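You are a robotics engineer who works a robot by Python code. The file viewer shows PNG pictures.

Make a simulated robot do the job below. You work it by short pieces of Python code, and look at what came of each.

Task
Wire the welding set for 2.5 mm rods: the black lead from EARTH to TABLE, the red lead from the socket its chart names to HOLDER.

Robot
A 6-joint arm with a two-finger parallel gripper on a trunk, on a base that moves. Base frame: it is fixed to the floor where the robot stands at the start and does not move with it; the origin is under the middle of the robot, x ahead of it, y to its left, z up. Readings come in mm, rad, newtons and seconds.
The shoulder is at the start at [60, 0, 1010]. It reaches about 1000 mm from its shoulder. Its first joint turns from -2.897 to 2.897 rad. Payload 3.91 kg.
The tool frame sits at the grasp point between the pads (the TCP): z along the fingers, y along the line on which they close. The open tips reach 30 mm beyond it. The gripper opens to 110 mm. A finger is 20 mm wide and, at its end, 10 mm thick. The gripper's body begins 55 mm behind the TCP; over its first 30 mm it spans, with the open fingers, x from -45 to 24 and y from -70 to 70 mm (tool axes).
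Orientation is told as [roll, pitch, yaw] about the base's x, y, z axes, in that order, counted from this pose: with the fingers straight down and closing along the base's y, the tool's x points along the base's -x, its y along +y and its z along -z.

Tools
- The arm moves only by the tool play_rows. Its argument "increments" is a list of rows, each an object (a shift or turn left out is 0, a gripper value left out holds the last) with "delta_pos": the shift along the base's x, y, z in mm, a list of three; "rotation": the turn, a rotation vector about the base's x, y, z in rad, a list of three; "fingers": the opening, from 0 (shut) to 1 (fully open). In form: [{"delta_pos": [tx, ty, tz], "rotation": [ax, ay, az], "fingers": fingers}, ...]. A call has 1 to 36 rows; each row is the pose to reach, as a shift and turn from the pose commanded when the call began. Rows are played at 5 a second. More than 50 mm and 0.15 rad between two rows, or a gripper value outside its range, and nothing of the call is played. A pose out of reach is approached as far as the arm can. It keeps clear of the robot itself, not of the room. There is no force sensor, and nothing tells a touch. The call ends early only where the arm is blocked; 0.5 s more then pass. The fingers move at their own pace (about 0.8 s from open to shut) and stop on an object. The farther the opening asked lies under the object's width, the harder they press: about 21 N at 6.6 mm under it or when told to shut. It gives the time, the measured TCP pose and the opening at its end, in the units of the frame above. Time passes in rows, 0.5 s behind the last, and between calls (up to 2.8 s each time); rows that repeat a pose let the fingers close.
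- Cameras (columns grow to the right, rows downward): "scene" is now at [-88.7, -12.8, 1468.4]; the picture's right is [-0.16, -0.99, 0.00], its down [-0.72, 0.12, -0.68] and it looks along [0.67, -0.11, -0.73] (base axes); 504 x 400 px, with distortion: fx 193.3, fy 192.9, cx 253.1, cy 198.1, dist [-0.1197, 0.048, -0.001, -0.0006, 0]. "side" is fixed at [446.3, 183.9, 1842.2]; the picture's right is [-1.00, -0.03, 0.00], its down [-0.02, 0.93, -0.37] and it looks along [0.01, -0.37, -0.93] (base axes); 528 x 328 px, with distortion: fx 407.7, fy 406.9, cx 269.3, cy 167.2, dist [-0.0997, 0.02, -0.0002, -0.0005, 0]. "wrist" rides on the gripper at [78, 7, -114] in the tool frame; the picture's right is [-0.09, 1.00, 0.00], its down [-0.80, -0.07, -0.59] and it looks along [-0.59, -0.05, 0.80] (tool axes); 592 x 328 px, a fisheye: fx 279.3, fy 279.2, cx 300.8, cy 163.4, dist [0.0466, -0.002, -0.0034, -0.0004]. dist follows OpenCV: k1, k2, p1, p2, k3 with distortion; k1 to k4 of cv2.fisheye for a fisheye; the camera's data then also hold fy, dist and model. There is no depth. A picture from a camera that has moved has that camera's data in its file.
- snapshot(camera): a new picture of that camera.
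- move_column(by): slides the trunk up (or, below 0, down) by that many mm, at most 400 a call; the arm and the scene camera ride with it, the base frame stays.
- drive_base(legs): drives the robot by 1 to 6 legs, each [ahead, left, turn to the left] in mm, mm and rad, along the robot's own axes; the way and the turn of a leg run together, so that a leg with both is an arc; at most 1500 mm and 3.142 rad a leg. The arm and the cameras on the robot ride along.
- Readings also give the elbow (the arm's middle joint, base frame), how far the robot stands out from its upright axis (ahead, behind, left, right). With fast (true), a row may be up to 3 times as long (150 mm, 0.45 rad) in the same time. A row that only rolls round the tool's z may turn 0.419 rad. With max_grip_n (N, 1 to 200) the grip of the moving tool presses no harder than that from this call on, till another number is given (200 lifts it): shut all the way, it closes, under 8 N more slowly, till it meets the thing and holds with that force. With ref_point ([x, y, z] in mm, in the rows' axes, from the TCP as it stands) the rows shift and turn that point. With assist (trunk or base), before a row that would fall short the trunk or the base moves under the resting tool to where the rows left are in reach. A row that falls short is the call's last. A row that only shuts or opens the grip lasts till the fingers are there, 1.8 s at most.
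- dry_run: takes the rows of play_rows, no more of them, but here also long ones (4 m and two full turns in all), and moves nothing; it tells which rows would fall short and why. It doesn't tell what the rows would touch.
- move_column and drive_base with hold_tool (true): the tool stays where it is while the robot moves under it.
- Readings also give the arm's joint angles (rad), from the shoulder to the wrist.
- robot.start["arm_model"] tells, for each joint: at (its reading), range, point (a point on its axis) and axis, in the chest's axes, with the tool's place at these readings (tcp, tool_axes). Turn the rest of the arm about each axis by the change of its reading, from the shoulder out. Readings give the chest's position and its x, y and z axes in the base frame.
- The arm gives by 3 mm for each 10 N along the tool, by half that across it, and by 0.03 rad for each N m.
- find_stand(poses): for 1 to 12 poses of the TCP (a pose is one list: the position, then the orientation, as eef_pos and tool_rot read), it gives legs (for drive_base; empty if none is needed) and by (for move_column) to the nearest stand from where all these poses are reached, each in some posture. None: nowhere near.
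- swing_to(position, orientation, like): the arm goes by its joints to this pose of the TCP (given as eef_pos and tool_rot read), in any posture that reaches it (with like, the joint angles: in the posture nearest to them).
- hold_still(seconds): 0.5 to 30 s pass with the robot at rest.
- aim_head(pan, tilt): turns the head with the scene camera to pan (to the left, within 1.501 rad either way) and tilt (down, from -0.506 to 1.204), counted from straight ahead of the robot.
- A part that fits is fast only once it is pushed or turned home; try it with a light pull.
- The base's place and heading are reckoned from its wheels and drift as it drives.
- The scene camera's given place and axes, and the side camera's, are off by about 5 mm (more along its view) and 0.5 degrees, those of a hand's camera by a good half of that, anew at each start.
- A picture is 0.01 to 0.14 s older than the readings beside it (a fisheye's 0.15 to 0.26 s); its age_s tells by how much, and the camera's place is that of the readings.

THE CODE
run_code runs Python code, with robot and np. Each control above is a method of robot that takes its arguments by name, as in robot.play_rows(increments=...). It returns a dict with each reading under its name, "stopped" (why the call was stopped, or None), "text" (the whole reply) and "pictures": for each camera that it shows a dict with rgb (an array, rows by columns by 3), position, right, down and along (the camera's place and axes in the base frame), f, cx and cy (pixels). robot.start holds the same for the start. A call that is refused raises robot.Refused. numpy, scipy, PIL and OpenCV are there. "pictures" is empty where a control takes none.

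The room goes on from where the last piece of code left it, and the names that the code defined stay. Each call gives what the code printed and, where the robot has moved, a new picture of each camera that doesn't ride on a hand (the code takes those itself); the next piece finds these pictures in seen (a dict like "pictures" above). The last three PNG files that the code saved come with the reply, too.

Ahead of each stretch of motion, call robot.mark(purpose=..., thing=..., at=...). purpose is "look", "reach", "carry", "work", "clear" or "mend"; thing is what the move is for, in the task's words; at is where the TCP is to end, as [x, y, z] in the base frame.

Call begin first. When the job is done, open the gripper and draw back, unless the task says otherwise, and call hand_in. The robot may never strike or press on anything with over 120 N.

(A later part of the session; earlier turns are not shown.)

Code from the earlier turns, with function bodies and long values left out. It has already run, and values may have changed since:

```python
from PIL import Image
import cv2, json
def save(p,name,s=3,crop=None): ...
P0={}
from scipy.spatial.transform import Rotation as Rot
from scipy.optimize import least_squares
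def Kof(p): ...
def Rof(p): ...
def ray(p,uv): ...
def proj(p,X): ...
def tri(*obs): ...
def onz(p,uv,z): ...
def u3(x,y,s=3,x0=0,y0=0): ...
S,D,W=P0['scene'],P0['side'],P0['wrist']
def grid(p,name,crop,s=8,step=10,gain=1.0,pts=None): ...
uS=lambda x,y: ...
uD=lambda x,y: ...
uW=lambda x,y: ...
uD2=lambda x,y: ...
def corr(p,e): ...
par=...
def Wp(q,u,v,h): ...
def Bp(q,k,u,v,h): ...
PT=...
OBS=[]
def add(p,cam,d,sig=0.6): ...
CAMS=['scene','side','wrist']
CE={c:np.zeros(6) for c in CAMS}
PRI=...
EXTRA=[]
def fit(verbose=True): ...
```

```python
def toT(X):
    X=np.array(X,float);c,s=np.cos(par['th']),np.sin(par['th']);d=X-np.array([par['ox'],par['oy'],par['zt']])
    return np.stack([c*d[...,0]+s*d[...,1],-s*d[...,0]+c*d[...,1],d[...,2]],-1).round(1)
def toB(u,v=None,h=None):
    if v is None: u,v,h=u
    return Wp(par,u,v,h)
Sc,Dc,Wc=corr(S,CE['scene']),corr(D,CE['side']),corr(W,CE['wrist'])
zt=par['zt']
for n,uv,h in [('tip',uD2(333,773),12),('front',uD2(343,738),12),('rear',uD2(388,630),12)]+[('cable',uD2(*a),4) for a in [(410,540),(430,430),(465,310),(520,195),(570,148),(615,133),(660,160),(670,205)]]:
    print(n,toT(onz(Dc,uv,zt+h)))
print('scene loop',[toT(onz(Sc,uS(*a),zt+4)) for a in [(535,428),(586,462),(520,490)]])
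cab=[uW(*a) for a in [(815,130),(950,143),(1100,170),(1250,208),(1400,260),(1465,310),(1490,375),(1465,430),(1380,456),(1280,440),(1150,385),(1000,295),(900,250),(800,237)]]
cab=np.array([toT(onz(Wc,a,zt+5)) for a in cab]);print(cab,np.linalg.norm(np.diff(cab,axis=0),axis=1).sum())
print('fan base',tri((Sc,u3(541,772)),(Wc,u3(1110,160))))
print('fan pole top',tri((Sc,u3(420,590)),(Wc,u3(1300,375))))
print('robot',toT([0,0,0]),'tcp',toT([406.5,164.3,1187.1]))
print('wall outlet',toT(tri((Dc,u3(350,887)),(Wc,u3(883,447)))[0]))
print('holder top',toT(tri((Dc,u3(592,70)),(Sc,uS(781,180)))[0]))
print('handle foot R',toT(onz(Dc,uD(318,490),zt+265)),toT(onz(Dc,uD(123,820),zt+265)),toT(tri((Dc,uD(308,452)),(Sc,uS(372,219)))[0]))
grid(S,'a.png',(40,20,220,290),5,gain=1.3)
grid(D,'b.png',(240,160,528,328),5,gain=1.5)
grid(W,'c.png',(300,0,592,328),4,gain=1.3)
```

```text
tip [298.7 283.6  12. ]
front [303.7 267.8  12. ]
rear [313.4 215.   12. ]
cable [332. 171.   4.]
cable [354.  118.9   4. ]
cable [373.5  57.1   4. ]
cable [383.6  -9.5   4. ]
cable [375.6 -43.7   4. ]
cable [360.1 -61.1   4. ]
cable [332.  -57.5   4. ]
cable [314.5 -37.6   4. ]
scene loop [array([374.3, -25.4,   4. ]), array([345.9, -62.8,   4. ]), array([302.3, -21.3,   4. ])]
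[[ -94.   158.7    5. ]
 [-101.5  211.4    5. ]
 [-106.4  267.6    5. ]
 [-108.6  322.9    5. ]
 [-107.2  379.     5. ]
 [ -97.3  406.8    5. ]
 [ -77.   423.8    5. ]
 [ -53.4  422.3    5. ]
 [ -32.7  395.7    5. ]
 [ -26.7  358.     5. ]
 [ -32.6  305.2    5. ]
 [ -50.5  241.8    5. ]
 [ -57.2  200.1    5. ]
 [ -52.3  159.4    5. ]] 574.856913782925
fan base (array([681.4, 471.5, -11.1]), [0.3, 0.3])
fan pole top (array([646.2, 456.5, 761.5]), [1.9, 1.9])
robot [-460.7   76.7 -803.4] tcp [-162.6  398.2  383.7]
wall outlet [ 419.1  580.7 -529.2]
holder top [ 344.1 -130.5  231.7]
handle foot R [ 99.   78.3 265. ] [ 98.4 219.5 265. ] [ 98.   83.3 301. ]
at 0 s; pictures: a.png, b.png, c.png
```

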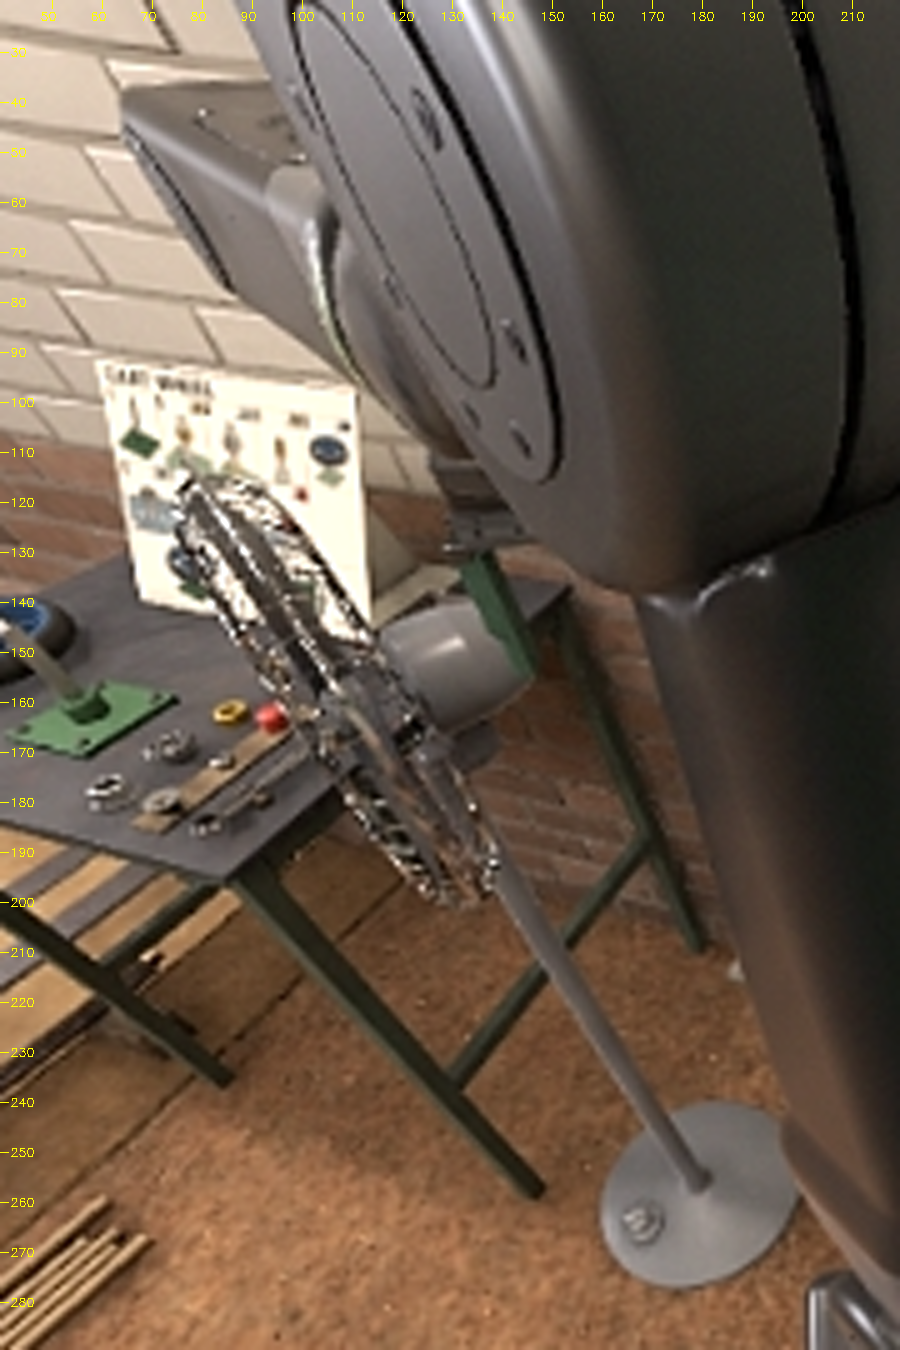

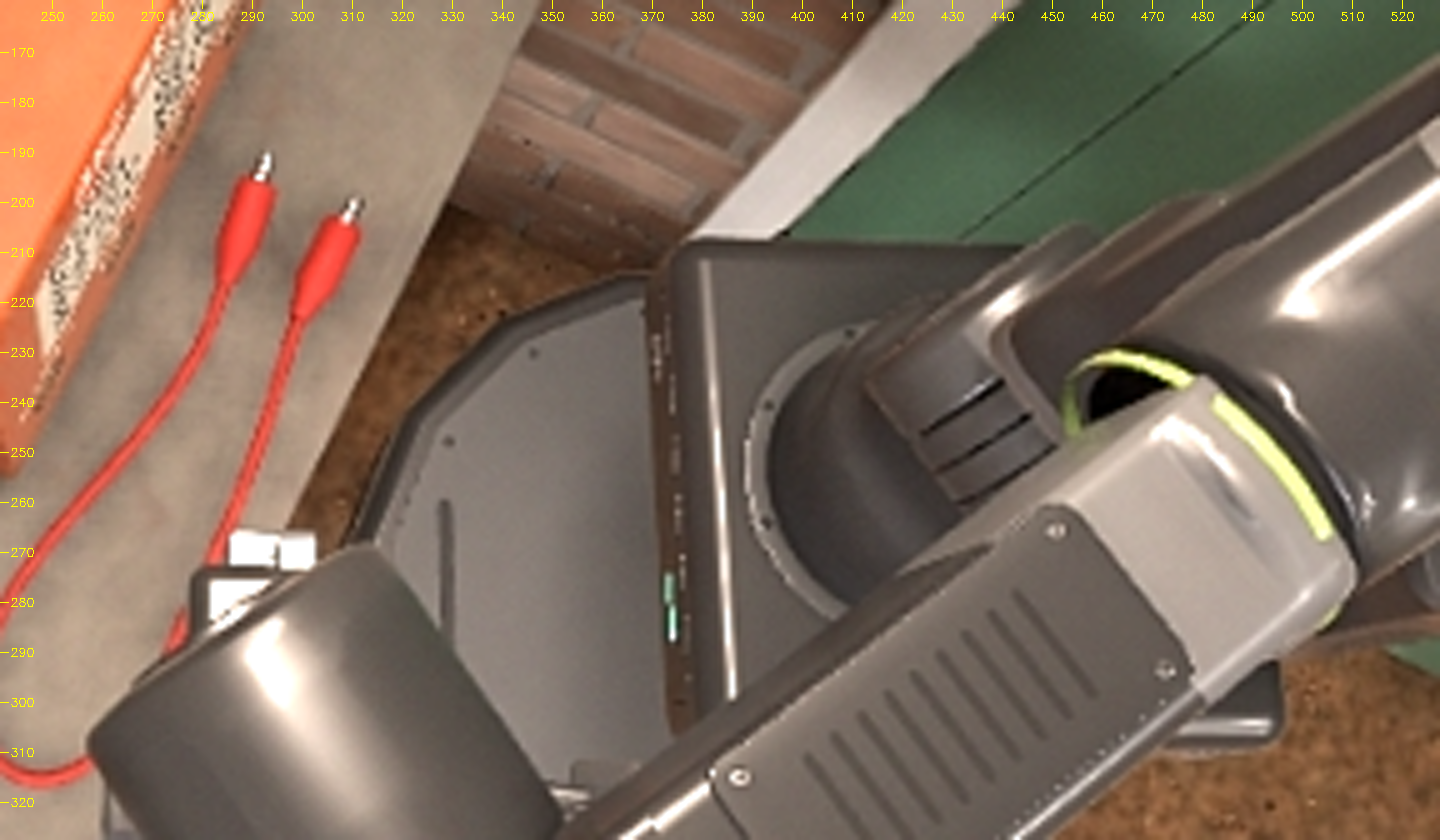

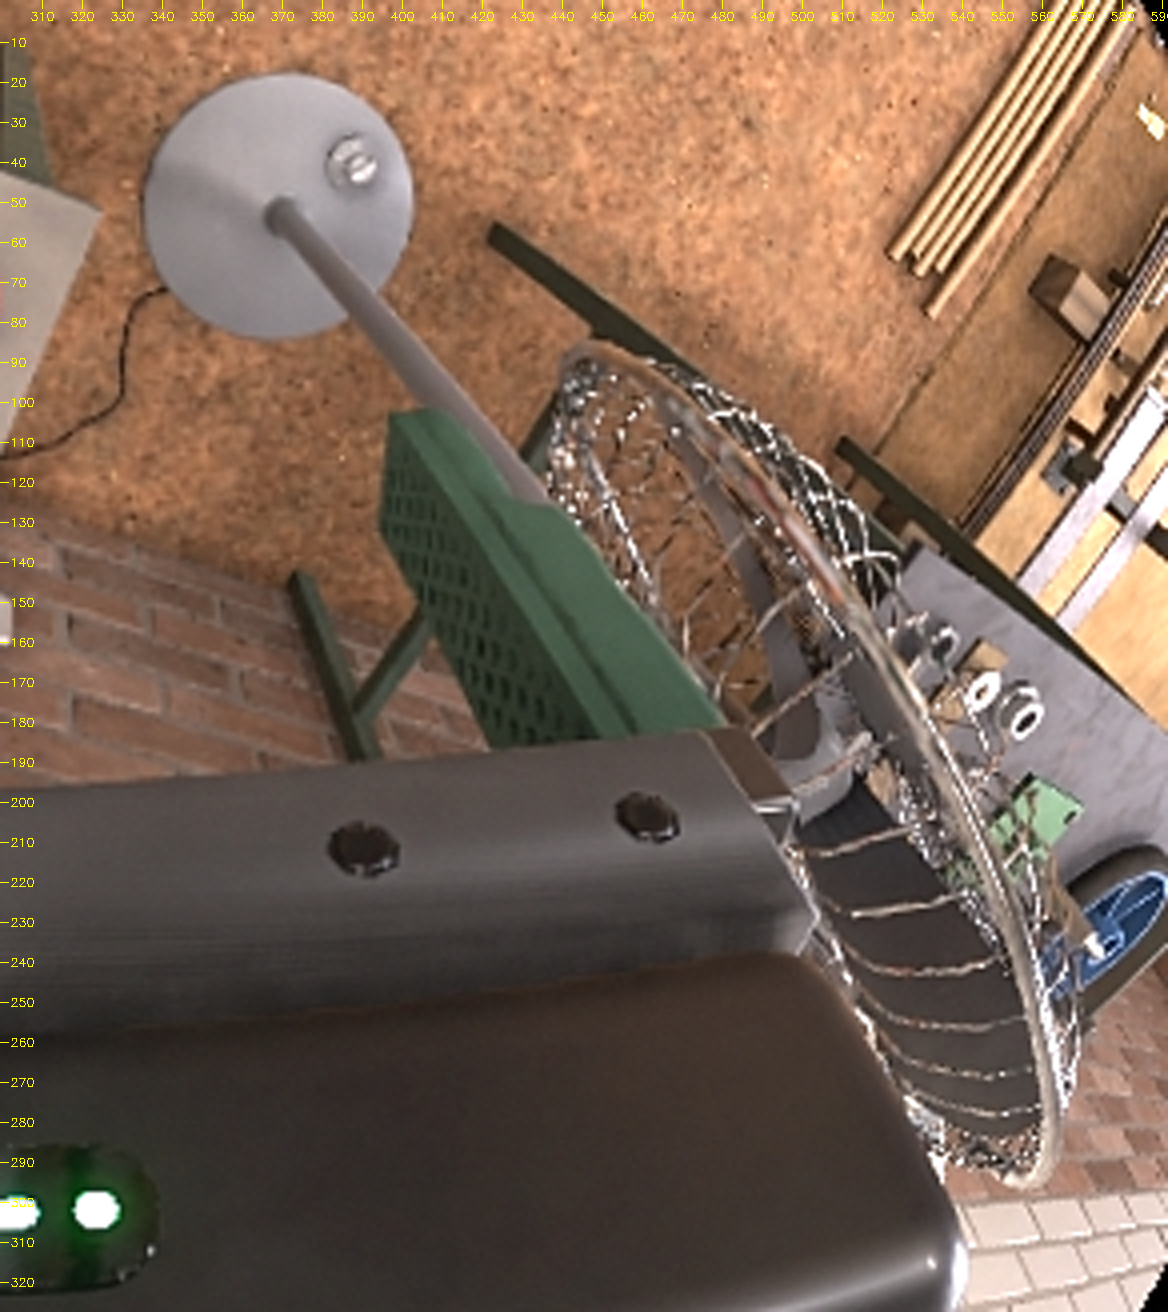

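```python
print('glint',toT(onz(Wc,uW(970,995),zt+12)))
uDb=lambda x,y:u3(x,y,5,240,160)
print('chest FR top',tri((Sc,u3(818,798)),(Dc,uDb(682,240))))
for z in (830,780,700,600): print(z,onz(Dc,uDb(650,275),z),onz(Dc,uDb(672,730),z),onz(Sc,u3(610,828),z),onz(Sc,u3(818,798),z))
for z in (150,250,350): print('base',z,[onz(Dc,uDb(*a),z) for a in [(640,272),(500,315),(405,405),(355,540)]])
# hand: rail corners in the tool frame
def Rtool(rpy): return Rot.from_euler('xyz',rpy).as_matrix()@np.diag([-1.,1,-1])
Rt=Rtool(robot.start['tool_rot']);pt=np.array(robot.start['eef_pos'])
def inT(p,uv,ax,val,R=Rt,t=pt):
    o,d=ray(p,uv);o=R.T@(o-t);d=R.T@d;return (o+d*(val-o[ax])/d[ax]).round(1)
for a in [(382,612),(1436,548),(316,740),(1490,715),(320,775),(1510,715),(225,960),(1620,930)]: print(a,inT(Wc,u3(*a),0,24))
for a in [uW(1024,592),uW(1068,722),u3(392,415,4,300,0),u3(380,530,4,300,0),u3(445,410,4,300,0)]: print('tip',inT(Wc,a,2,30))
AM=robot.start['arm_model']
def fk(q):
    R=np.eye(3);t=np.zeros(3);Ts=[]
    for i in range(7):
        if i!=2:
            a=np.array(AM['axis'][i]);a=a/np.linalg.norm(a);p=np.array(AM['point'][i]);Ri=Rot.from_rotvec(a*(q[i]-AM['at'][i])).as_matrix()
            t=t+R@(p-Ri@p);R=R@Ri
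        Ts.append((R,t))
    return R@np.array(AM['tcp'])+t,R@np.array(AM['tool_axes']).T,Ts
print(fk(AM['at'])[:2])
print(toT(tri((Dc,uDb(690,240)),(Sc,u3(818,798)))[0]))
grid(S,'a.png',(160,230,400,400),6,gain=2)
```

```text
glint [303.5 281.   12. ]
chest FR top (array([ 164.9, -124.1,  817.2]), [2.4, 2.4])
830 [ 186.7 -103.5  830. ] [188.8 122.6 830. ] [160.9 115.1 830. ] [ 159.1 -119.5  830. ]
780 [ 174.  -117.6  780. ] [176.2 119.7 780. ] [180.9 125.  780. ] [ 179. -128.  780.]
700 [ 153.7 -140.2  700. ] [156. 115. 700.] [212.8 140.8 700. ] [ 210.7 -141.7  700. ]
600 [ 128.2 -168.4  600. ] [130.8 109.2 600. ] [252.8 160.6 600. ] [ 250.3 -158.9  600. ]
base 150 [array([  22.4, -297.9,  150. ]), array([ 145.4, -257.2,  150. ]), array([ 228.2, -177.6,  150. ]), array([271.1, -64.3, 150. ])]
base 250 [array([  47.3, -269.6,  250. ]), array([ 163.1, -231.2,  250. ]), array([ 240.9, -156.4,  250. ]), array([281.3, -49.8, 250. ])]
base 350 [array([  72.2, -241.2,  350. ]), array([ 180.7, -205.3,  350. ]), array([ 253.7, -135.1,  350. ]), array([291.5, -35.2, 350. ])]
(382, 612) [ 24.  -54.9 -59.2]
(1436, 548) [ 24.   54.2 -60. ]
(316, 740) [ 24.  -54.1 -76.7]
(1490, 715) [ 24.   49.1 -80.5]
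(320, 775) [ 24.  -51.4 -80.6]
(1510, 715) [ 24.   51.  -80.9]
(225, 960) [ 24.  -52.6 -99.7]
(1620, 930) [  24.    51.  -101.2]
tip [  7.9 -57.9  30. ]
tip [-10.9 -57.2  30. ]
tip [ 7.4 56.8 30. ]
tip [-12.2  56.7  30. ]
tip [ 7.9 65.  30. ]
(array([406. , 162.9, 177.3]), array([[-1.    ,  0.    ,  0.0004],
       [ 0.    ,  1.    ,  0.0005],
       [-0.0004,  0.0005, -1.    ]]))
[-261.6   34.7   19.9]
at 0 s; pictures: a.png
```

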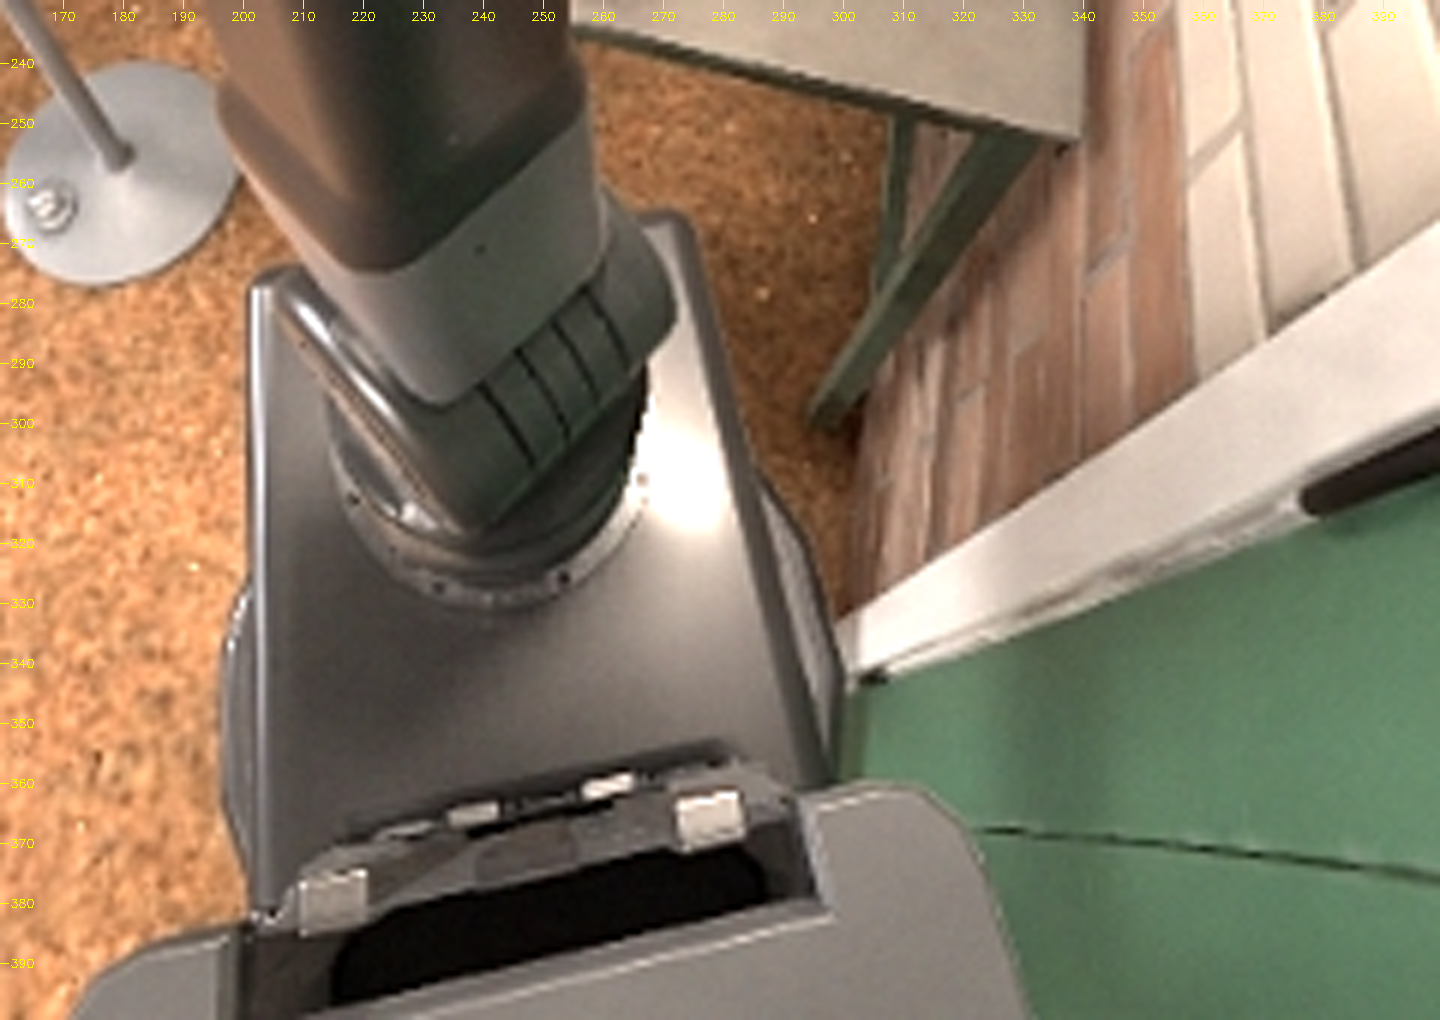

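```python
AX=[np.array(a,float)/max(np.linalg.norm(a),1e-9) for a in AM['axis']];PP=[np.array(p,float) for p in AM['point']];Q0=np.array(AM['at']);RNG=np.array(AM['range']);JI=[0,1,3,4,5,6]
def rod(a,t):
    K=np.array([[0,-a[2],a[1]],[a[2],0,-a[0]],[-a[1],a[0],0]]);return np.eye(3)+np.sin(t)*K+(1-np.cos(t))*K@K
TA=np.array(AM['tool_axes']).T;U_,_,V_=np.linalg.svd(TA);TA=U_@V_
def fk(q):
    R=np.eye(3);t=np.zeros(3);Ts=[]
    for i in range(7):
        if i!=2:
            Ri=rod(AX[i],q[i]-Q0[i]);t=t+R@(PP[i]-Ri@PP[i]);R=R@Ri
        Ts.append((R,t))
    return R@np.array(AM['tcp'])+t,R@TA,Ts
def ik(p,R,q,n=60):
    q=np.array(q,float)
    for _ in range(n):
        x,Rx,Ts=fk(q);e=np.r_[p-x,200*Rot.from_matrix(R@Rx.T).as_rotvec()]
        if np.linalg.norm(e)<.05: break
        J=np.array([np.r_[np.cross(Ts[i][0]@AX[i],x-(Ts[i][0]@PP[i]+Ts[i][1])),200*Ts[i][0]@AX[i]] for i in JI]).T
        d=np.linalg.solve(J.T@J+25*np.eye(6),J.T@e);d*=min(1,.25/np.abs(d).max());q[JI]+=d;q=np.clip(q,RNG[:,0],RNG[:,1])
    return q,np.linalg.norm(e)
Rz=lambda a:rod([0,0,1],a);Ry=lambda a:rod([0,1,0],a);Rx_=lambda a:rod([1,0,0],a)
def Rg(yaw,tilt,lean=0):
    # table frame: plug points along yaw; fingers tilted forward by tilt; lean>0 moves the wrist to the plug's right
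    return Rz(np.radians(yaw))@Rx_(np.radians(lean))@Ry(-np.radians(tilt))@np.diag([-1.,1,-1])
BOX={'welder':([0,0,0],[197,298,265]),'handle':([88,70,265],[108,228,311]),'TABLE':([204,328,0],[272,418,104]),'HOLDER':([198,-172,0],[264,-82,105]),'holder':([225,-150,0],[365,-110,310]),'wallB':([415,-500,-800],[600,1500,2000]),'wallR':([-1500,-400,-800],[600,-208,2000]),'table':([-136,-201,-25],[406,454,0]),'fan':([-260,640,-100],[150,900,450])}
def sdf(P,b):
    lo,hi=np.array(b[0],float),np.array(b[1],float);d=np.maximum(lo-P,P-hi);return np.linalg.norm(np.maximum(d,0),axis=1)+np.minimum(d.max(1),0)
def boxpts(lo,hi,n=(4,5,4)): return np.array(np.meshgrid(*[np.linspace(a,b,k) for a,b,k in zip(lo,hi,n)])).reshape(3,-1).T
HAND={'body':(boxpts([-45,-58,-135],[24,58,-55],(5,9,6)),0),'cam':(boxpts([24,-15,-135],[100,29,-95]),0),'neck':(np.array([[0,0,z] for z in (-140,-170,-205)],float),42)}
fa=AX[4];fn=AX[5];WC=PP[5]
FORE=np.array([WC+65*fn-fa*s for s in np.linspace(0,360,19)]);WH=np.array([WC+fn*s for s in (-10,20,50)])
def clear(pT,RT,stand=None,q=None,wid=40,skip=()):
    parts={k:(P@RT.T+pT,r) for k,(P,r) in HAND.items()}
    parts['fing']=(np.r_[boxpts([-10,wid/2,-55],[10,wid/2+10,30],(2,2,8)),boxpts([-10,-wid/2-10,-55],[10,-wid/2,30],(2,2,8))]@RT.T+pT,0)
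    out={};e=0
    if stand is not None:
        c=np.array([stand[0],stand[1],1009.5+stand[3]-par['zt']]);Rc=Rz(stand[2])
        q,e=ik(Rc.T@(pT-c),Rc.T@RT,q);Ts=fk(q)[2]
        parts['fore']=((FORE@Ts[4][0].T+Ts[4][1])@Rc.T+c,42);parts['wrist']=((WH@Ts[4][0].T+Ts[4][1])@Rc.T+c,45)
    for k,(P,r) in parts.items():
        ds={b:sdf(P,BOX[b]).min()-r for b in BOX if not(k=='fing' and b=='table') and b not in skip};b=min(ds,key=ds.get);out[k]=(int(round(ds[b])),b)
    return q,e,out
def tcp_for(g,R,zc=23): return np.array(g,float)-R[:,2]*zc
KEY={'near':([262,243,12],Rg(95,20,6)),'TAB':([180,373,58],Rg(0,20,-5)),'TABpre':([135,373,58],Rg(0,20,-5)),'far':([308,243,12],Rg(102,20,0)),'EARTHpre':([-70,256,57],Rg(0,20)),'A':([-47,123,12],Rg(-80,20,13)),'HOLD':([174,-127,58],Rg(0,20,0)),'B':([-94,126,12],Rg(-90,20)),'90pre':([-70,110,57],Rg(0,20))}
for st in [(-461,77,.439),(-400,150,.2),(-350,150,0),(-350,250,0)]:
    print('stand',st)
    for k,(g,R) in KEY.items():
        for tr in ([110] if k in('near','far') else [110,0,-120] if k[:3] in('TAB','HOL') else [-120,-220]):
            q,e,o=clear(tcp_for(g,R),R,st+(tr,),[0,.5,0,1.4,0,1,0])
            print(' ',k,tr,q[JI].round(2),round(e),o['fore'],o['wrist'],o['body'] if st[0]==-461 else '')
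```

```text
stand (-461, 77, 0.439)
  near 110 [ 0.26  1.36  0.68  0.38  1.2  -1.62] 0 (-15, 'handle') (49, 'welder') (15, 'welder')
  TAB 110 [-0.17  1.1   1.33 -0.55  0.53  1.05] 0 (63, 'welder') (44, 'welder') (23, 'welder')
  TAB 0 [-0.18  0.91  1.31 -0.41  0.72  0.89] 0 (57, 'welder') (43, 'welder') (23, 'welder')
  TAB -120 [-0.18  0.76  1.2  -0.33  0.97  0.76] 0 (44, 'welder') (42, 'welder') (23, 'welder')
  TABpre 110 [-0.21  1.05  1.49 -0.67  0.46  1.22] 0 (61, 'welder') (46, 'welder') (23, 'welder')
  TABpre 0 [-0.23  0.85  1.45 -0.46  0.66  0.99] 0 (65, 'welder') (44, 'welder') (23, 'welder')
  TABpre -120 [-0.23  0.68  1.34 -0.35  0.92  0.84] 0 (61, 'welder') (43, 'welder') (23, 'welder')
  far 110 [ 0.27  1.44  0.49  0.37  1.25 -1.73] 0 (-24, 'handle') (45, 'wallB') (34, 'wallB')
  EARTHpre -120 [-0.3   0.19  2.06 -0.38  0.66  1.02] 0 (158, 'welder') (95, 'welder') (54, 'welder')
  EARTHpre -220 [-0.31  0.03  1.87 -0.28  1.    0.87] 0 (153, 'welder') (96, 'welder') (54, 'welder')
  A -120 [-0.02  0.33  2.14 -0.68  0.67  2.43] 0 (117, 'welder') (55, 'welder') (8, 'welder')
  A -220 [-0.04  0.13  1.97 -0.48  0.99  2.17] 0 (106, 'welder') (57, 'welder') (8, 'welder')
  HOLD 110 [ 0.75  1.04  1.33  0.24  0.45 -0.52] 0 (31, 'welder') (27, 'wallR') (23, 'wallR')
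  HOLD 0 [ 0.75  0.85  1.33  0.18  0.64 -0.44] 0 (27, 'welder') (27, 'wallR') (23, 'wallR')
  HOLD -120 [ 0.75  0.68  1.25  0.13  0.89 -0.38] 0 (19, 'welder') (27, 'wallR') (23, 'wallR')
  B -120 [-0.06  0.34  2.05 -0.38  0.95  2.32] 0 (97, 'welder') (42, 'welder') (36, 'welder')
  B -220 [-0.07  0.16  1.9  -0.32  1.28  2.2 ] 0 (90, 'welder') (43, 'welder') (36, 'welder')
  90pre -120 [ 0.16  0.09  2.13 -0.17  0.6   0.41] 0 (130, 'welder') (99, 'welder') (54, 'welder')
  90pre -220 [ 0.16 -0.08  1.93 -0.12  0.96  0.34] 0 (126, 'welder') (100, 'welder') (54, 'welder')
stand (-400, 150, 0.2)
  near 110 [ 0.1   1.24  0.99  0.41  1.05 -1.76] 0 (6, 'welder') (48, 'welder') 
  TAB 110 [-0.36  1.    1.67 -0.88  0.33  1.37] 0 (55, 'welder') (47, 'welder') 
  TAB 0 [-0.39  0.78  1.62 -0.51  0.56  0.99] 0 (65, 'welder') (44, 'welder') 
  TAB -120 [-0.4   0.59  1.5  -0.36  0.84  0.8 ] 0 (53, 'welder') (42, 'welder') 
  TABpre 110 [-0.38  0.96  1.82 -1.19  0.28  1.7 ] 0 (38, 'welder') (41, 'welder') 
  TABpre 0 [-0.44  0.72  1.76 -0.59  0.51  1.13] 0 (64, 'welder') (45, 'welder') 
  TABpre -120 [-0.46  0.51  1.63 -0.39  0.81  0.88] 0 (64, 'welder') (43, 'welder') 
  far 110 [ 0.1   1.29  0.85  0.4   1.08 -1.88] 0 (16, 'welder') (40, 'wallB') 
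  EARTHpre -120 [-0.54 -0.02  2.26 -0.38  0.67  1.01] 0 (158, 'welder') (95, 'welder') 
  EARTHpre -220 [-0.55 -0.19  2.04 -0.27  1.06  0.86] 0 (152, 'welder') (96, 'welder') 
  A -120 [-0.13  0.18  2.35 -0.75  0.58  2.4 ] 0 (116, 'welder') (55, 'welder') 
  A -220 [-0.18 -0.06  2.14 -0.47  0.97  2.07] 0 (101, 'welder') (58, 'welder') 
  HOLD 110 [ 0.67  1.    1.41  0.37  0.44 -0.78] 0 (42, 'welder') (29, 'wallR') 
  HOLD 0 [ 0.66  0.8   1.42  0.26  0.63 -0.65] 0 (34, 'welder') (28, 'wallR') 
  HOLD -120 [ 0.66  0.62  1.33  0.2   0.88 -0.56] 0 (21, 'welder') (28, 'wallR') 
  B -120 [-0.21  0.19  2.26 -0.42  0.88  2.28] 0 (94, 'welder') (43, 'welder') 
  B -220 [-0.22 -0.03  2.07 -0.33  1.27  2.12] 0 (86, 'welder') (44, 'welder') 
  90pre -120 [ 0.13 -0.08  2.24 -0.04  0.63  0.1 ] 0 (112, 'welder') (102, 'welder') 
  90pre -220 [ 0.13 -0.25  2.02 -0.03  1.02  0.08] 0 (111, 'welder') (102, 'welder') 
stand (-350, 150, 0)
  near 110 [-0.13  1.16  1.18  0.44  0.94 -1.8 ] 0 (19, 'welder') (47, 'welder') 
  TAB 110 [-0.61  0.96  1.82 -1.16  0.29  1.7 ] 0 (36, 'welder') (40, 'welder') 
  TAB 0 [-0.67  0.72  1.76 -0.6   0.52  1.16] 0 (57, 'welder') (45, 'welder') 
  TAB -120 [-0.68  0.51  1.63 -0.39  0.82  0.91] 0 (46, 'welder') (43, 'welder') 
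  TABpre 110 [-0.62  0.93  1.95 -1.47  0.27  2.04] 0 (18, 'welder') (25, 'welder') 
  TABpre 0 [-0.73  0.67  1.88 -0.68  0.48  1.31] 0 (54, 'welder') (47, 'welder') 
  TABpre -120 [-0.75  0.44  1.74 -0.42  0.8   1.  ] 0 (55, 'welder') (44, 'welder') 
  far 110 [-0.12  1.21  1.06  0.43  0.95 -1.92] 0 (32, 'welder') (38, 'wallB') 
  EARTHpre -120 [-0.98 -0.13  2.35 -0.42  0.77  1.26] 0 (164, 'welder') (94, 'welder') 
  EARTHpre -220 [-1.   -0.31  2.1  -0.32  1.17  1.1 ] 0 (157, 'wallR') (95, 'welder') 
  A -120 [-0.49  0.07  2.46 -0.71  0.64  2.51] 0 (120, 'welder') (55, 'welder') 
  A -220 [-0.54 -0.21  2.23 -0.46  1.08  2.19] 0 (107, 'welder') (57, 'welder') 
  HOLD 110 [ 0.5   0.95  1.55  0.47  0.37 -0.91] 0 (42, 'holder') (30, 'wallR') 
  HOLD 0 [ 0.49  0.72  1.57  0.31  0.56 -0.73] 0 (38, 'welder') (29, 'wallR') 
  HOLD -120 [ 0.49  0.53  1.49  0.22  0.83 -0.61] 0 (24, 'welder') (28, 'wallR') 
  B -120 [-0.57  0.08  2.37 -0.37  0.93  2.4 ] 0 (100, 'welder') (42, 'welder') 
  B -220 [-0.58 -0.17  2.16 -0.3   1.36  2.25] 0 (93, 'welder') (43, 'welder') 
  90pre -120 [-0.18 -0.25  2.35 -0.1   0.7   0.25] 0 (121, 'welder') (101, 'welder') 
  90pre -220 [-0.18 -0.42  2.11 -0.07  1.11  0.21] 0 (118, 'welder') (101, 'welder') 
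stand (-350, 250, 0)
  near 110 [ 0.04  1.17  1.16  0.4   0.99 -1.93] 0 (22, 'welder') (46, 'welder') 
  TAB 110 [-0.3   0.92  1.96 -1.85  0.19  2.11] 0 (16, 'welder') (22, 'welder') 
  TAB 0 [-0.47  0.66  1.9  -0.66  0.38  1.05] 0 (73, 'welder') (44, 'welder') 
  TAB -120 [-0.49  0.43  1.75 -0.36  0.73  0.72] 0 (70, 'welder') (42, 'welder') 
  TABpre 110 [-0.29  0.89  2.06 -2.19  0.22  2.45] 0 (1, 'welder') (9, 'welder') 
  TABpre 0 [-0.51  0.6   2.04 -0.83  0.33  1.26] 0 (64, 'welder') (46, 'welder') 
  TABpre -120 [-0.55  0.34  1.87 -0.39  0.7   0.81] 0 (75, 'welder') (43, 'welder') 
  far 110 [ 0.04  1.22  1.04  0.4   1.01 -2.05] 0 (31, 'wallB') (32, 'wallB') 
  EARTHpre -120 [-0.5  -0.27  2.39 -0.25  0.73  0.67] 0 (144, 'welder') (97, 'welder') 
  EARTHpre -220 [-0.51 -0.43  2.13 -0.19  1.14  0.56] 0 (139, 'welder') (98, 'welder') 
  A -120 [ 0.06  0.08  2.46 -0.78  0.41  2.06] 0 (101, 'welder') (58, 'welder') 
  A -220 [-0.01 -0.19  2.21 -0.4   0.88  1.67] 0 (78, 'welder') (61, 'welder') 
  HOLD 110 [ 0.66  1.02  1.35  0.43  0.53 -1.01] 0 (37, 'holder') (31, 'wallR') 
  HOLD 0 [ 0.66  0.82  1.36  0.33  0.71 -0.88] 0 (39, 'welder') (30, 'wallR') 
  HOLD -120 [ 0.66  0.65  1.27  0.26  0.95 -0.78] 0 (19, 'welder') (29, 'wallR') 
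  B -120 [-0.06  0.08  2.39 -0.52  0.76  2.02] 0 (80, 'welder') (45, 'welder') 
  B -220 [-0.08 -0.17  2.18 -0.38  1.19  1.8 ] 0 (67, 'welder') (47, 'welder') 
  90pre -120 [ 0.45 -0.09  2.19  0.22  0.73 -0.6 ] 0 (73, 'welder') (78, 'welder') 
  90pre -220 [ 0.45 -0.25  1.99  0.17  1.1  -0.5 ] 0 (78, 'welder') (81, 'welder')
at 0 s; pictures: none, as the robot has not moved
```

```python
c0=np.array(robot.start['chest position'])
up=np.array([0,0,1.])
def overlay(p,name,crop,s,sets,gain=1.6):
    grid(p,name,crop,s,gain=gain);im=np.array(Image.open(name))
    for P,col in sets:
        for q in proj(p,P).reshape(-1,2):
            if np.all(np.abs(q)<5000): cv2.circle(im,(int((q[0]-crop[0]+.5)*s),int((q[1]-crop[1]+.5)*s)),2,col,-1)
    Image.fromarray(im).save(name)
F=FORE+c0
sets=[(F,(0,255,255)),(F+42*up,(255,0,0)),(F-42*up,(0,255,0)),(F+42*fn,(255,0,255)),(F-42*fn,(255,255,255)),(np.array([WC+c0+fn*s for s in range(-60,70,10)]),(255,255,0)),(np.array([WC+c0-up*s for s in range(0,240,10)]),(255,128,0))]
overlay(Dc,'a.png',(240,160,528,328),5,sets)
overlay(Sc,'b.png',(40,0,300,170),5,sets)
```

```text
at 0 s; pictures: a.png, b.png
```

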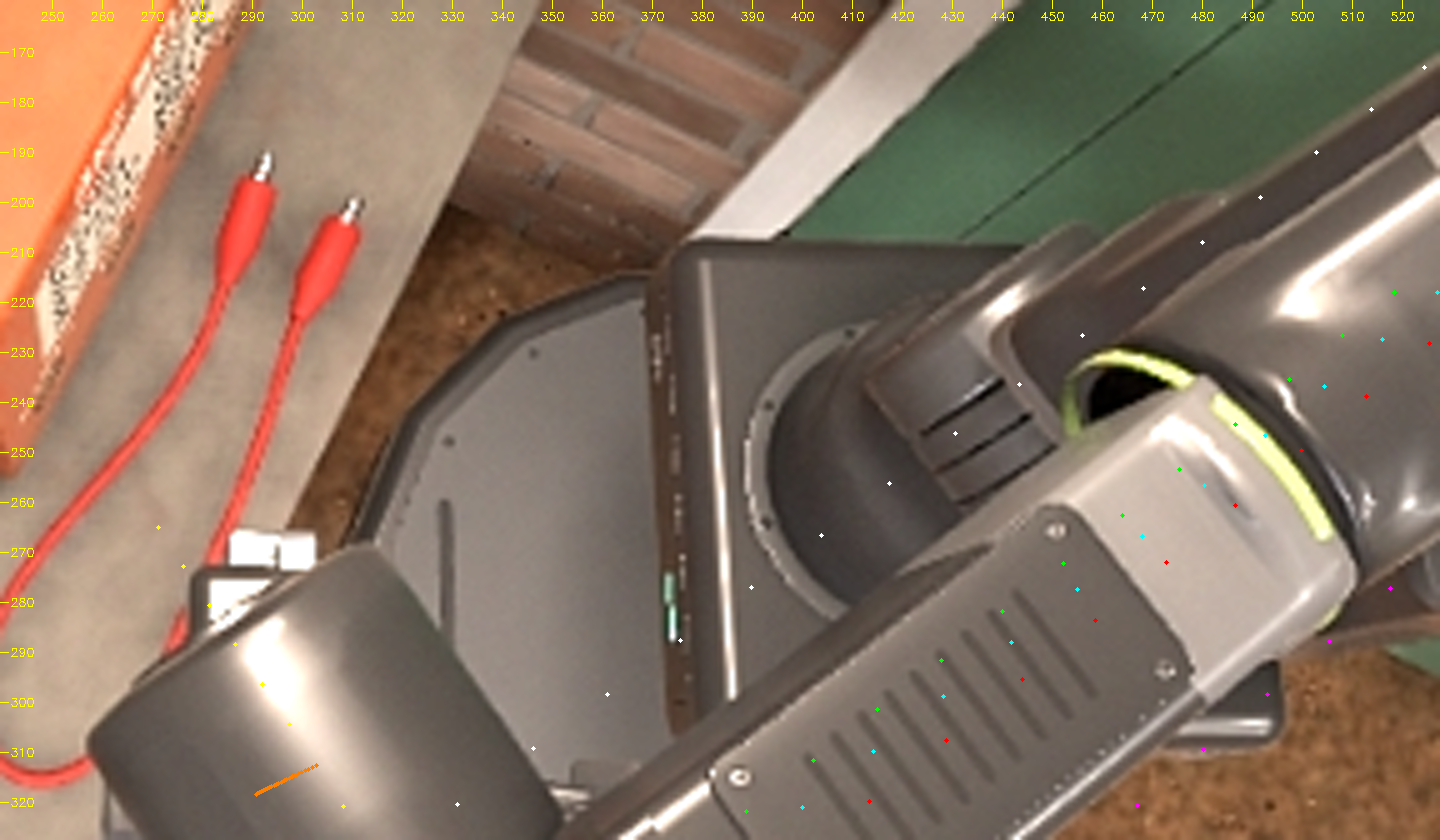

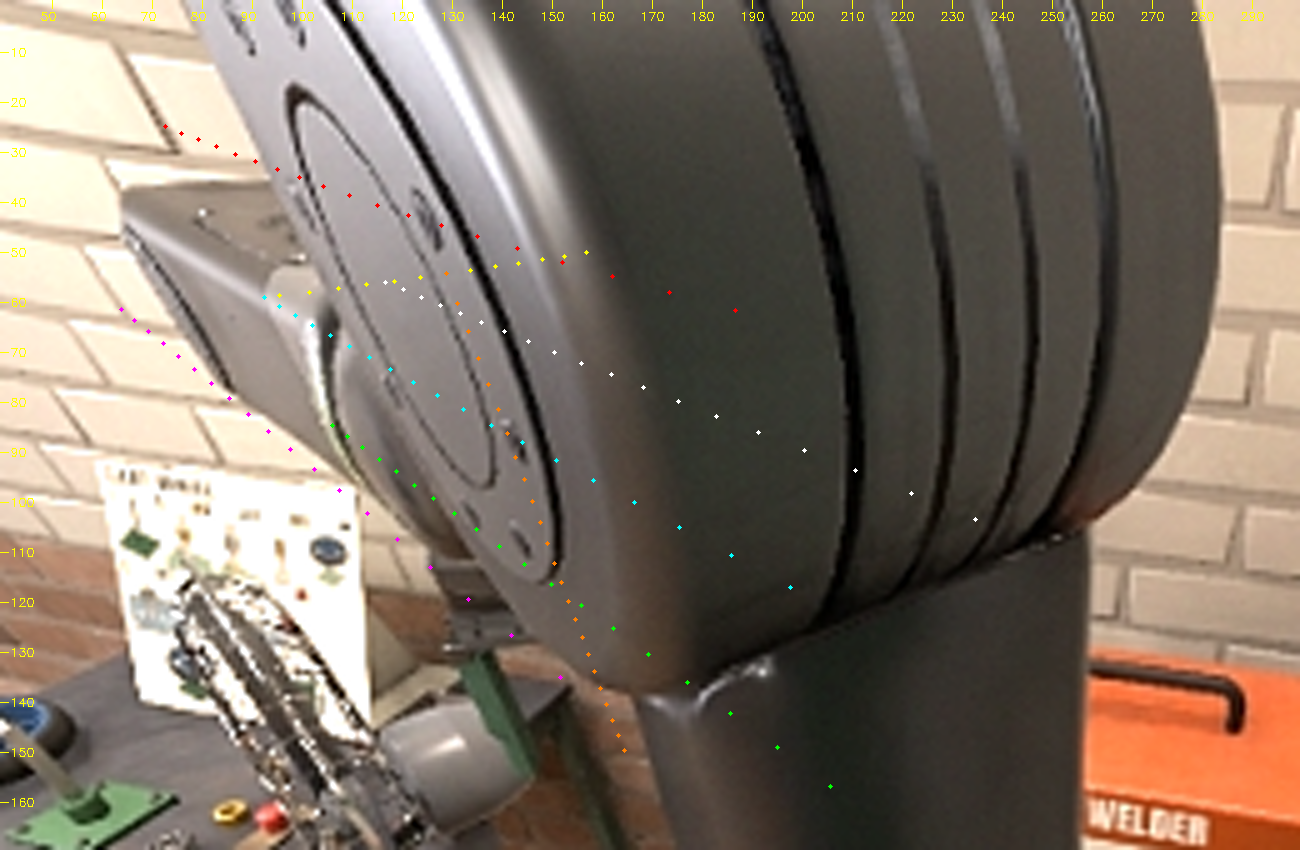

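```python
from scipy.interpolate import PchipInterpolator, CubicSpline
DG=np.diag([-1.,1,-1])
LAST=dict(robot.start); CMD={'p':None,'R':None}
def upd(r,reset=False):
    global LAST
    LAST=r
    if reset or CMD['p'] is None: CMD['p']=np.array(r['eef_pos'],float);CMD['R']=Rtool(r['tool_rot'])
def toTf(X):
    return Rz(-par['th'])@(np.array(X,float)-np.array([par['ox'],par['oy'],par['zt']]))
def state(p=None,R=None):
    if p is None: p=LAST['eef_pos'];R=Rtool(LAST['tool_rot'])
    y,l,t=Rot.from_matrix(Rz(-par['th'])@R@DG).as_euler('ZXY',degrees=True)
    return np.r_[toTf(p),y,-t,l]
def pose(s): return toB(s[:3]),Rz(par['th'])@Rg(*s[3:6])
def stand_now():
    c=toTf(LAST['chest position']);ax=LAST['chest axes'][0]
    return (c[0],c[1],np.arctan2(ax[1],ax[0])-par['th'],LAST['chest position'][2]-1009.5)
def path(wps,v=35,w=.11,s0=None,acc=3):
    s0=state(CMD['p'],CMD['R']) if s0 is None else np.array(s0,float)
    A=np.array([s0]+[np.array(x,float) for x in wps])
    def cost(a):
        d=np.diff(a,axis=0);return np.maximum(np.linalg.norm(d[:,:3],axis=1)/v,np.radians(np.linalg.norm(d[:,3:],axis=1))/w)
    t=np.r_[0,np.cumsum(np.maximum(cost(A),1e-3))];f=PchipInterpolator(t,A);tt=np.linspace(0,t[-1],400);L=np.r_[0,np.cumsum(cost(f(tt)))]
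    n=max(2,int(np.ceil(L[-1]+acc-1)));k=np.arange(n)+.5;sp=np.minimum(1,np.minimum(k+.5,n-k+.5)/acc);cs=np.cumsum(sp)/sp.sum()*L[-1]
    return f(np.interp(cs,L,tt))
def check(ss,st=None,q=None,wid=40,skip=(),every=1,show=True):
    st=st or stand_now();q=np.array(LAST['joint angles'] if q is None else q);m={}
    for i,s in enumerate(ss):
        q,e,o=clear(s[:3],Rg(*s[3:6]),st,q,wid,skip)
        if show and (i%every==0 or i==len(ss)-1): print(i,s.round(0),q[JI].round(2),'ERR' if e>1 else '',{k:x for k,x in o.items() if x[0]<35})
        for k,x in o.items():
            if k not in m or x[0]<m[k][0]: m[k]=x+(i,)
    print('min',m);return q
def rows_of(ss,fing=None):
    rows=[]
    for i,s in enumerate(ss):
        p,R=pose(s);r={'delta_pos':(p-CMD['p']).round(2).tolist(),'rotation':Rot.from_matrix(R@CMD['R'].T).as_rotvec().round(5).tolist()}
        if fing is not None:
            f=fing[i] if hasattr(fing,'__len__') else fing
            if f is not None: r['fingers']=float(f)
        rows.append(r)
    return rows
def play(ss,fing=None,**kw):
    assert len(ss)<=36,len(ss)
    r=robot.play_rows(increments=rows_of(ss,fing),**kw)
    CMD['p'],CMD['R']=pose(ss[-1]);upd(r,reset=r['stopped'] is not None)
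    print('t',r['time'],'stopped',r['stopped'],'state',state().round(1),'err',(state()-ss[-1]).round(1),'w',r['width'],'q',r['joint angles'],'chest',r['chest position'])
    if r['stopped']: print(r['text'])
    return r
def snap(c='wrist'):
    r=robot.snapshot(camera=c);p=r['pictures'][c];p['tcp']=np.array(r.get('eef_pos',LAST['eef_pos']),float);p['Rt']=Rtool(r.get('tool_rot',LAST['tool_rot']));return p
upd(robot.start)
for st in [(-350,110,0,110),(-350,150,0,110),(-350,150,0,60)]:
    print(st)
    for k,g,a in [('near',[262,243,12],(95,13,6)),('TAB',[180,373,58],(0,13,-12)),('TABpre',[135,373,58],(0,13,-12)),('far',[308,243,12],(102,23,0))]:
        R=Rg(*a);q,e,o=clear(tcp_for(g,R),R,st,[0,.5,0,1.4,0,1,0]);print(' ',k,q[JI].round(2),o)
```

```text
(-350, 110, 0, 110)
  near [-0.25  1.16  1.19  0.31  0.89 -1.6 ] {'body': (14, 'welder'), 'cam': (52, 'welder'), 'neck': (43, 'welder'), 'fing': (34, 'welder'), 'fore': (10, 'welder'), 'wrist': (46, 'welder')}
  TAB [-0.74  1.01  1.56 -0.55  0.61  1.18] {'body': (32, 'TABLE'), 'cam': (80, 'welder'), 'neck': (66, 'welder'), 'fing': (13, 'TABLE'), 'fore': (86, 'welder'), 'wrist': (74, 'welder')}
  TABpre [-0.8   0.97  1.69 -0.61  0.56  1.31] {'body': (33, 'welder'), 'cam': (80, 'welder'), 'neck': (66, 'welder'), 'fing': (44, 'welder'), 'fore': (81, 'welder'), 'wrist': (75, 'welder')}
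  far [-0.17  1.22  1.03  0.49  0.97 -1.91] {'body': (33, 'wallB'), 'cam': (60, 'wallB'), 'neck': (46, 'wallB'), 'fing': (69, 'wallB'), 'fore': (31, 'welder'), 'wrist': (36, 'wallB')}
(-350, 150, 0, 110)
  near [-0.18  1.15  1.2   0.3   0.89 -1.67] {'body': (14, 'welder'), 'cam': (52, 'welder'), 'neck': (43, 'welder'), 'fing': (34, 'welder'), 'fore': (13, 'welder'), 'wrist': (47, 'welder')}
  TAB [-0.68  0.99  1.65 -0.62  0.54  1.19] {'body': (32, 'TABLE'), 'cam': (80, 'welder'), 'neck': (66, 'welder'), 'fing': (13, 'TABLE'), 'fore': (89, 'welder'), 'wrist': (74, 'welder')}
  TABpre [-0.73  0.95  1.78 -0.7   0.49  1.35] {'body': (33, 'welder'), 'cam': (80, 'welder'), 'neck': (66, 'welder'), 'fing': (44, 'welder'), 'fore': (83, 'welder'), 'wrist': (75, 'welder')}
  far [-0.1   1.22  1.04  0.48  0.99 -1.97] {'body': (33, 'wallB'), 'cam': (60, 'wallB'), 'neck': (46, 'wallB'), 'fing': (69, 'wallB'), 'fore': (33, 'welder'), 'wrist': (33, 'wallB')}
(-350, 150, 0, 60)
  near [-0.18  1.06  1.22  0.29  0.96 -1.64] {'body': (14, 'welder'), 'cam': (52, 'welder'), 'neck': (43, 'welder'), 'fing': (34, 'welder'), 'fore': (6, 'welder'), 'wrist': (48, 'welder')}
  TAB [-0.69  0.88  1.64 -0.53  0.64  1.09] {'body': (32, 'TABLE'), 'cam': (80, 'welder'), 'neck': (66, 'welder'), 'fing': (13, 'TABLE'), 'fore': (89, 'welder'), 'wrist': (73, 'welder')}
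  TABpre [-0.74  0.84  1.77 -0.58  0.59  1.21] {'body': (33, 'welder'), 'cam': (80, 'welder'), 'neck': (66, 'welder'), 'fing': (44, 'welder'), 'fore': (86, 'welder'), 'wrist': (74, 'welder')}
  far [-0.1   1.13  1.06  0.47  1.05 -1.93] {'body': (33, 'wallB'), 'cam': (60, 'wallB'), 'neck': (46, 'wallB'), 'fing': (69, 'wallB'), 'fore': (24, 'welder'), 'wrist': (35, 'wallB')}
at 0 s; pictures: none, as the robot has not moved
```

```python
def leg_to(u,v,hd):
    c=toTf(list(LAST['robot x, y, heading'][:2])+[0]);h0=LAST['robot x, y, heading'][2]-par['th'];th=hd-h0
    d=Rz(-h0-th/2)@np.array([u-c[0],v-c[1],0]);k=np.sinc(th/2/np.pi)
    return [round(float(d[0]/k),1),round(float(d[1]/k),1),round(float(th),4)]
leg=leg_to(-348,158,0);print(leg)
robot.mark(purpose='reach',thing='black lead',at=toB(270,240,35).round().tolist())
r=robot.move_column(by=105);upd(r,True);print(r['text'])
r=robot.drive_base(legs=[leg]);upd(r,True);print(r['text'])
print(state(),stand_now())
W1=snap();save(W1,'w.png',3)
```

```text
[127.3, 59.3, -0.4411]
time: 1.8
eef_pos: [405.5, 164.3, 1290.4]
tool_rot: [-0.003, -0.001, 0.0]
width: 109.8
joint angles: [-0.613, 0.157, 0.0, 1.417, 0.0, 1.567, 0.613]
elbow: [75.2, 8.9, 1545.0]
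trunk travel left (down, up): [-530.0, 10.0]
robot x, y, heading: [0.6, -4.4, 0.002]
stands out: [456.0, 280.0, 280.0, 280.0]
chest position: [-0.0, -0.1, 1114.5]
chest axes: [[1.0, 0.0, -0.0003], [0.0, 1.0, -0.0005], [0.0003, 0.0005, 1.0]]
head pan, tilt: [-0.164, 0.822]
time: 3.6
eef_pos: [577.1, 7.9, 1291.6]
tool_rot: [0.001, 0.002, -0.433]
width: 109.8
joint angles: [-0.613, 0.155, 0.0, 1.415, 0.0, 1.569, 0.613]
elbow: [208.8, 6.3, 1549.4]
trunk travel left (down, up): [-530.0, 10.0]
robot x, y, heading: [138.3, 30.7, -0.432]
stands out: [456.0, 280.0, 280.0, 280.0]
chest position: [138.5, 30.5, 1115.0]
chest axes: [[0.9075, -0.42, 0.0002], [0.42, 0.9075, -0.0003], [-0.0001, 0.0004, 1.0]]
head pan, tilt: [-0.164, 0.822]
[ 58.27338962 329.19281277 488.22162204   0.35182519  -0.11459162   0.05729566] (np.float64(-348.31943298245005), np.float64(163.1717399872479), np.float64(0.005687063887528487), 105.5)
at 4 s; pictures: scene, side, w.png
```

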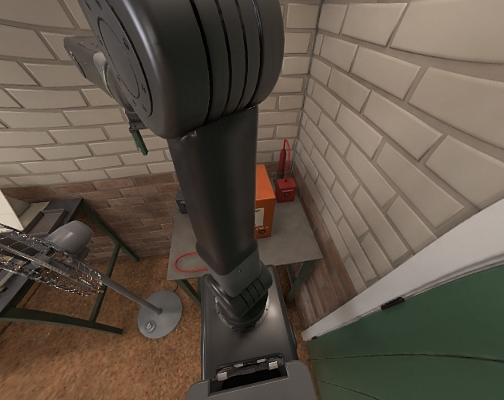

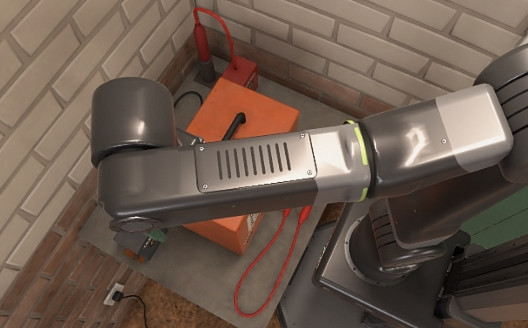

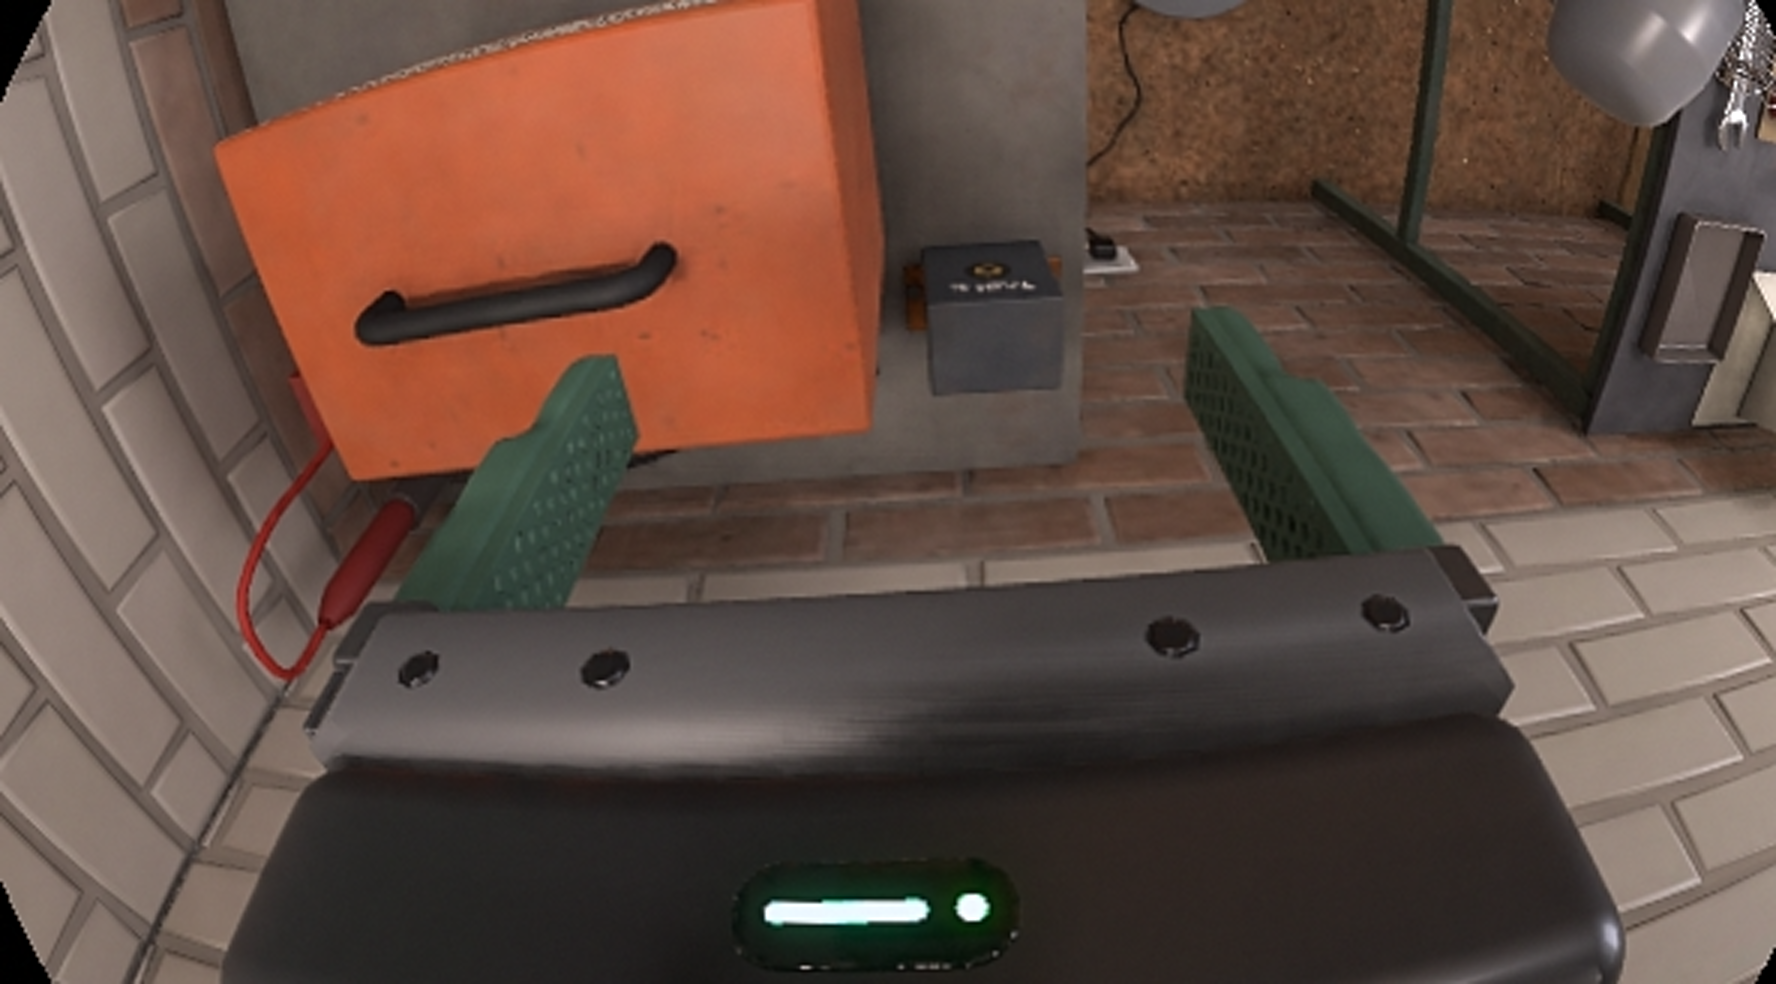

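```python
def cw(p,cam='wrist'): return corr(p,CE[cam])
def allpts(): return np.array([PT[k](par) for k in PT])
D1=seen['side'];S1=seen['scene']
grid(W1,'a.png',(60,0,380,170),5,gain=1.4,pts=proj(cw(W1),allpts()))
grid(W1,'b.png',(280,60,380,160),12,gain=2)
overlay(Dc|{'rgb':D1['rgb']},'c.png',(60,40,400,280),4,[((np.r_[FORE,FORE+42*fn,FORE-42*fn]@Rz(-.432).T+np.array(LAST['chest position'])),(0,255,255)),((np.array([WC+fn*s for s in range(-60,110,10)])@Rz(-.432).T+np.array(LAST['chest position'])),(255,255,0))])
```

```text
at 4 s; pictures: a.png, b.png, c.png
```

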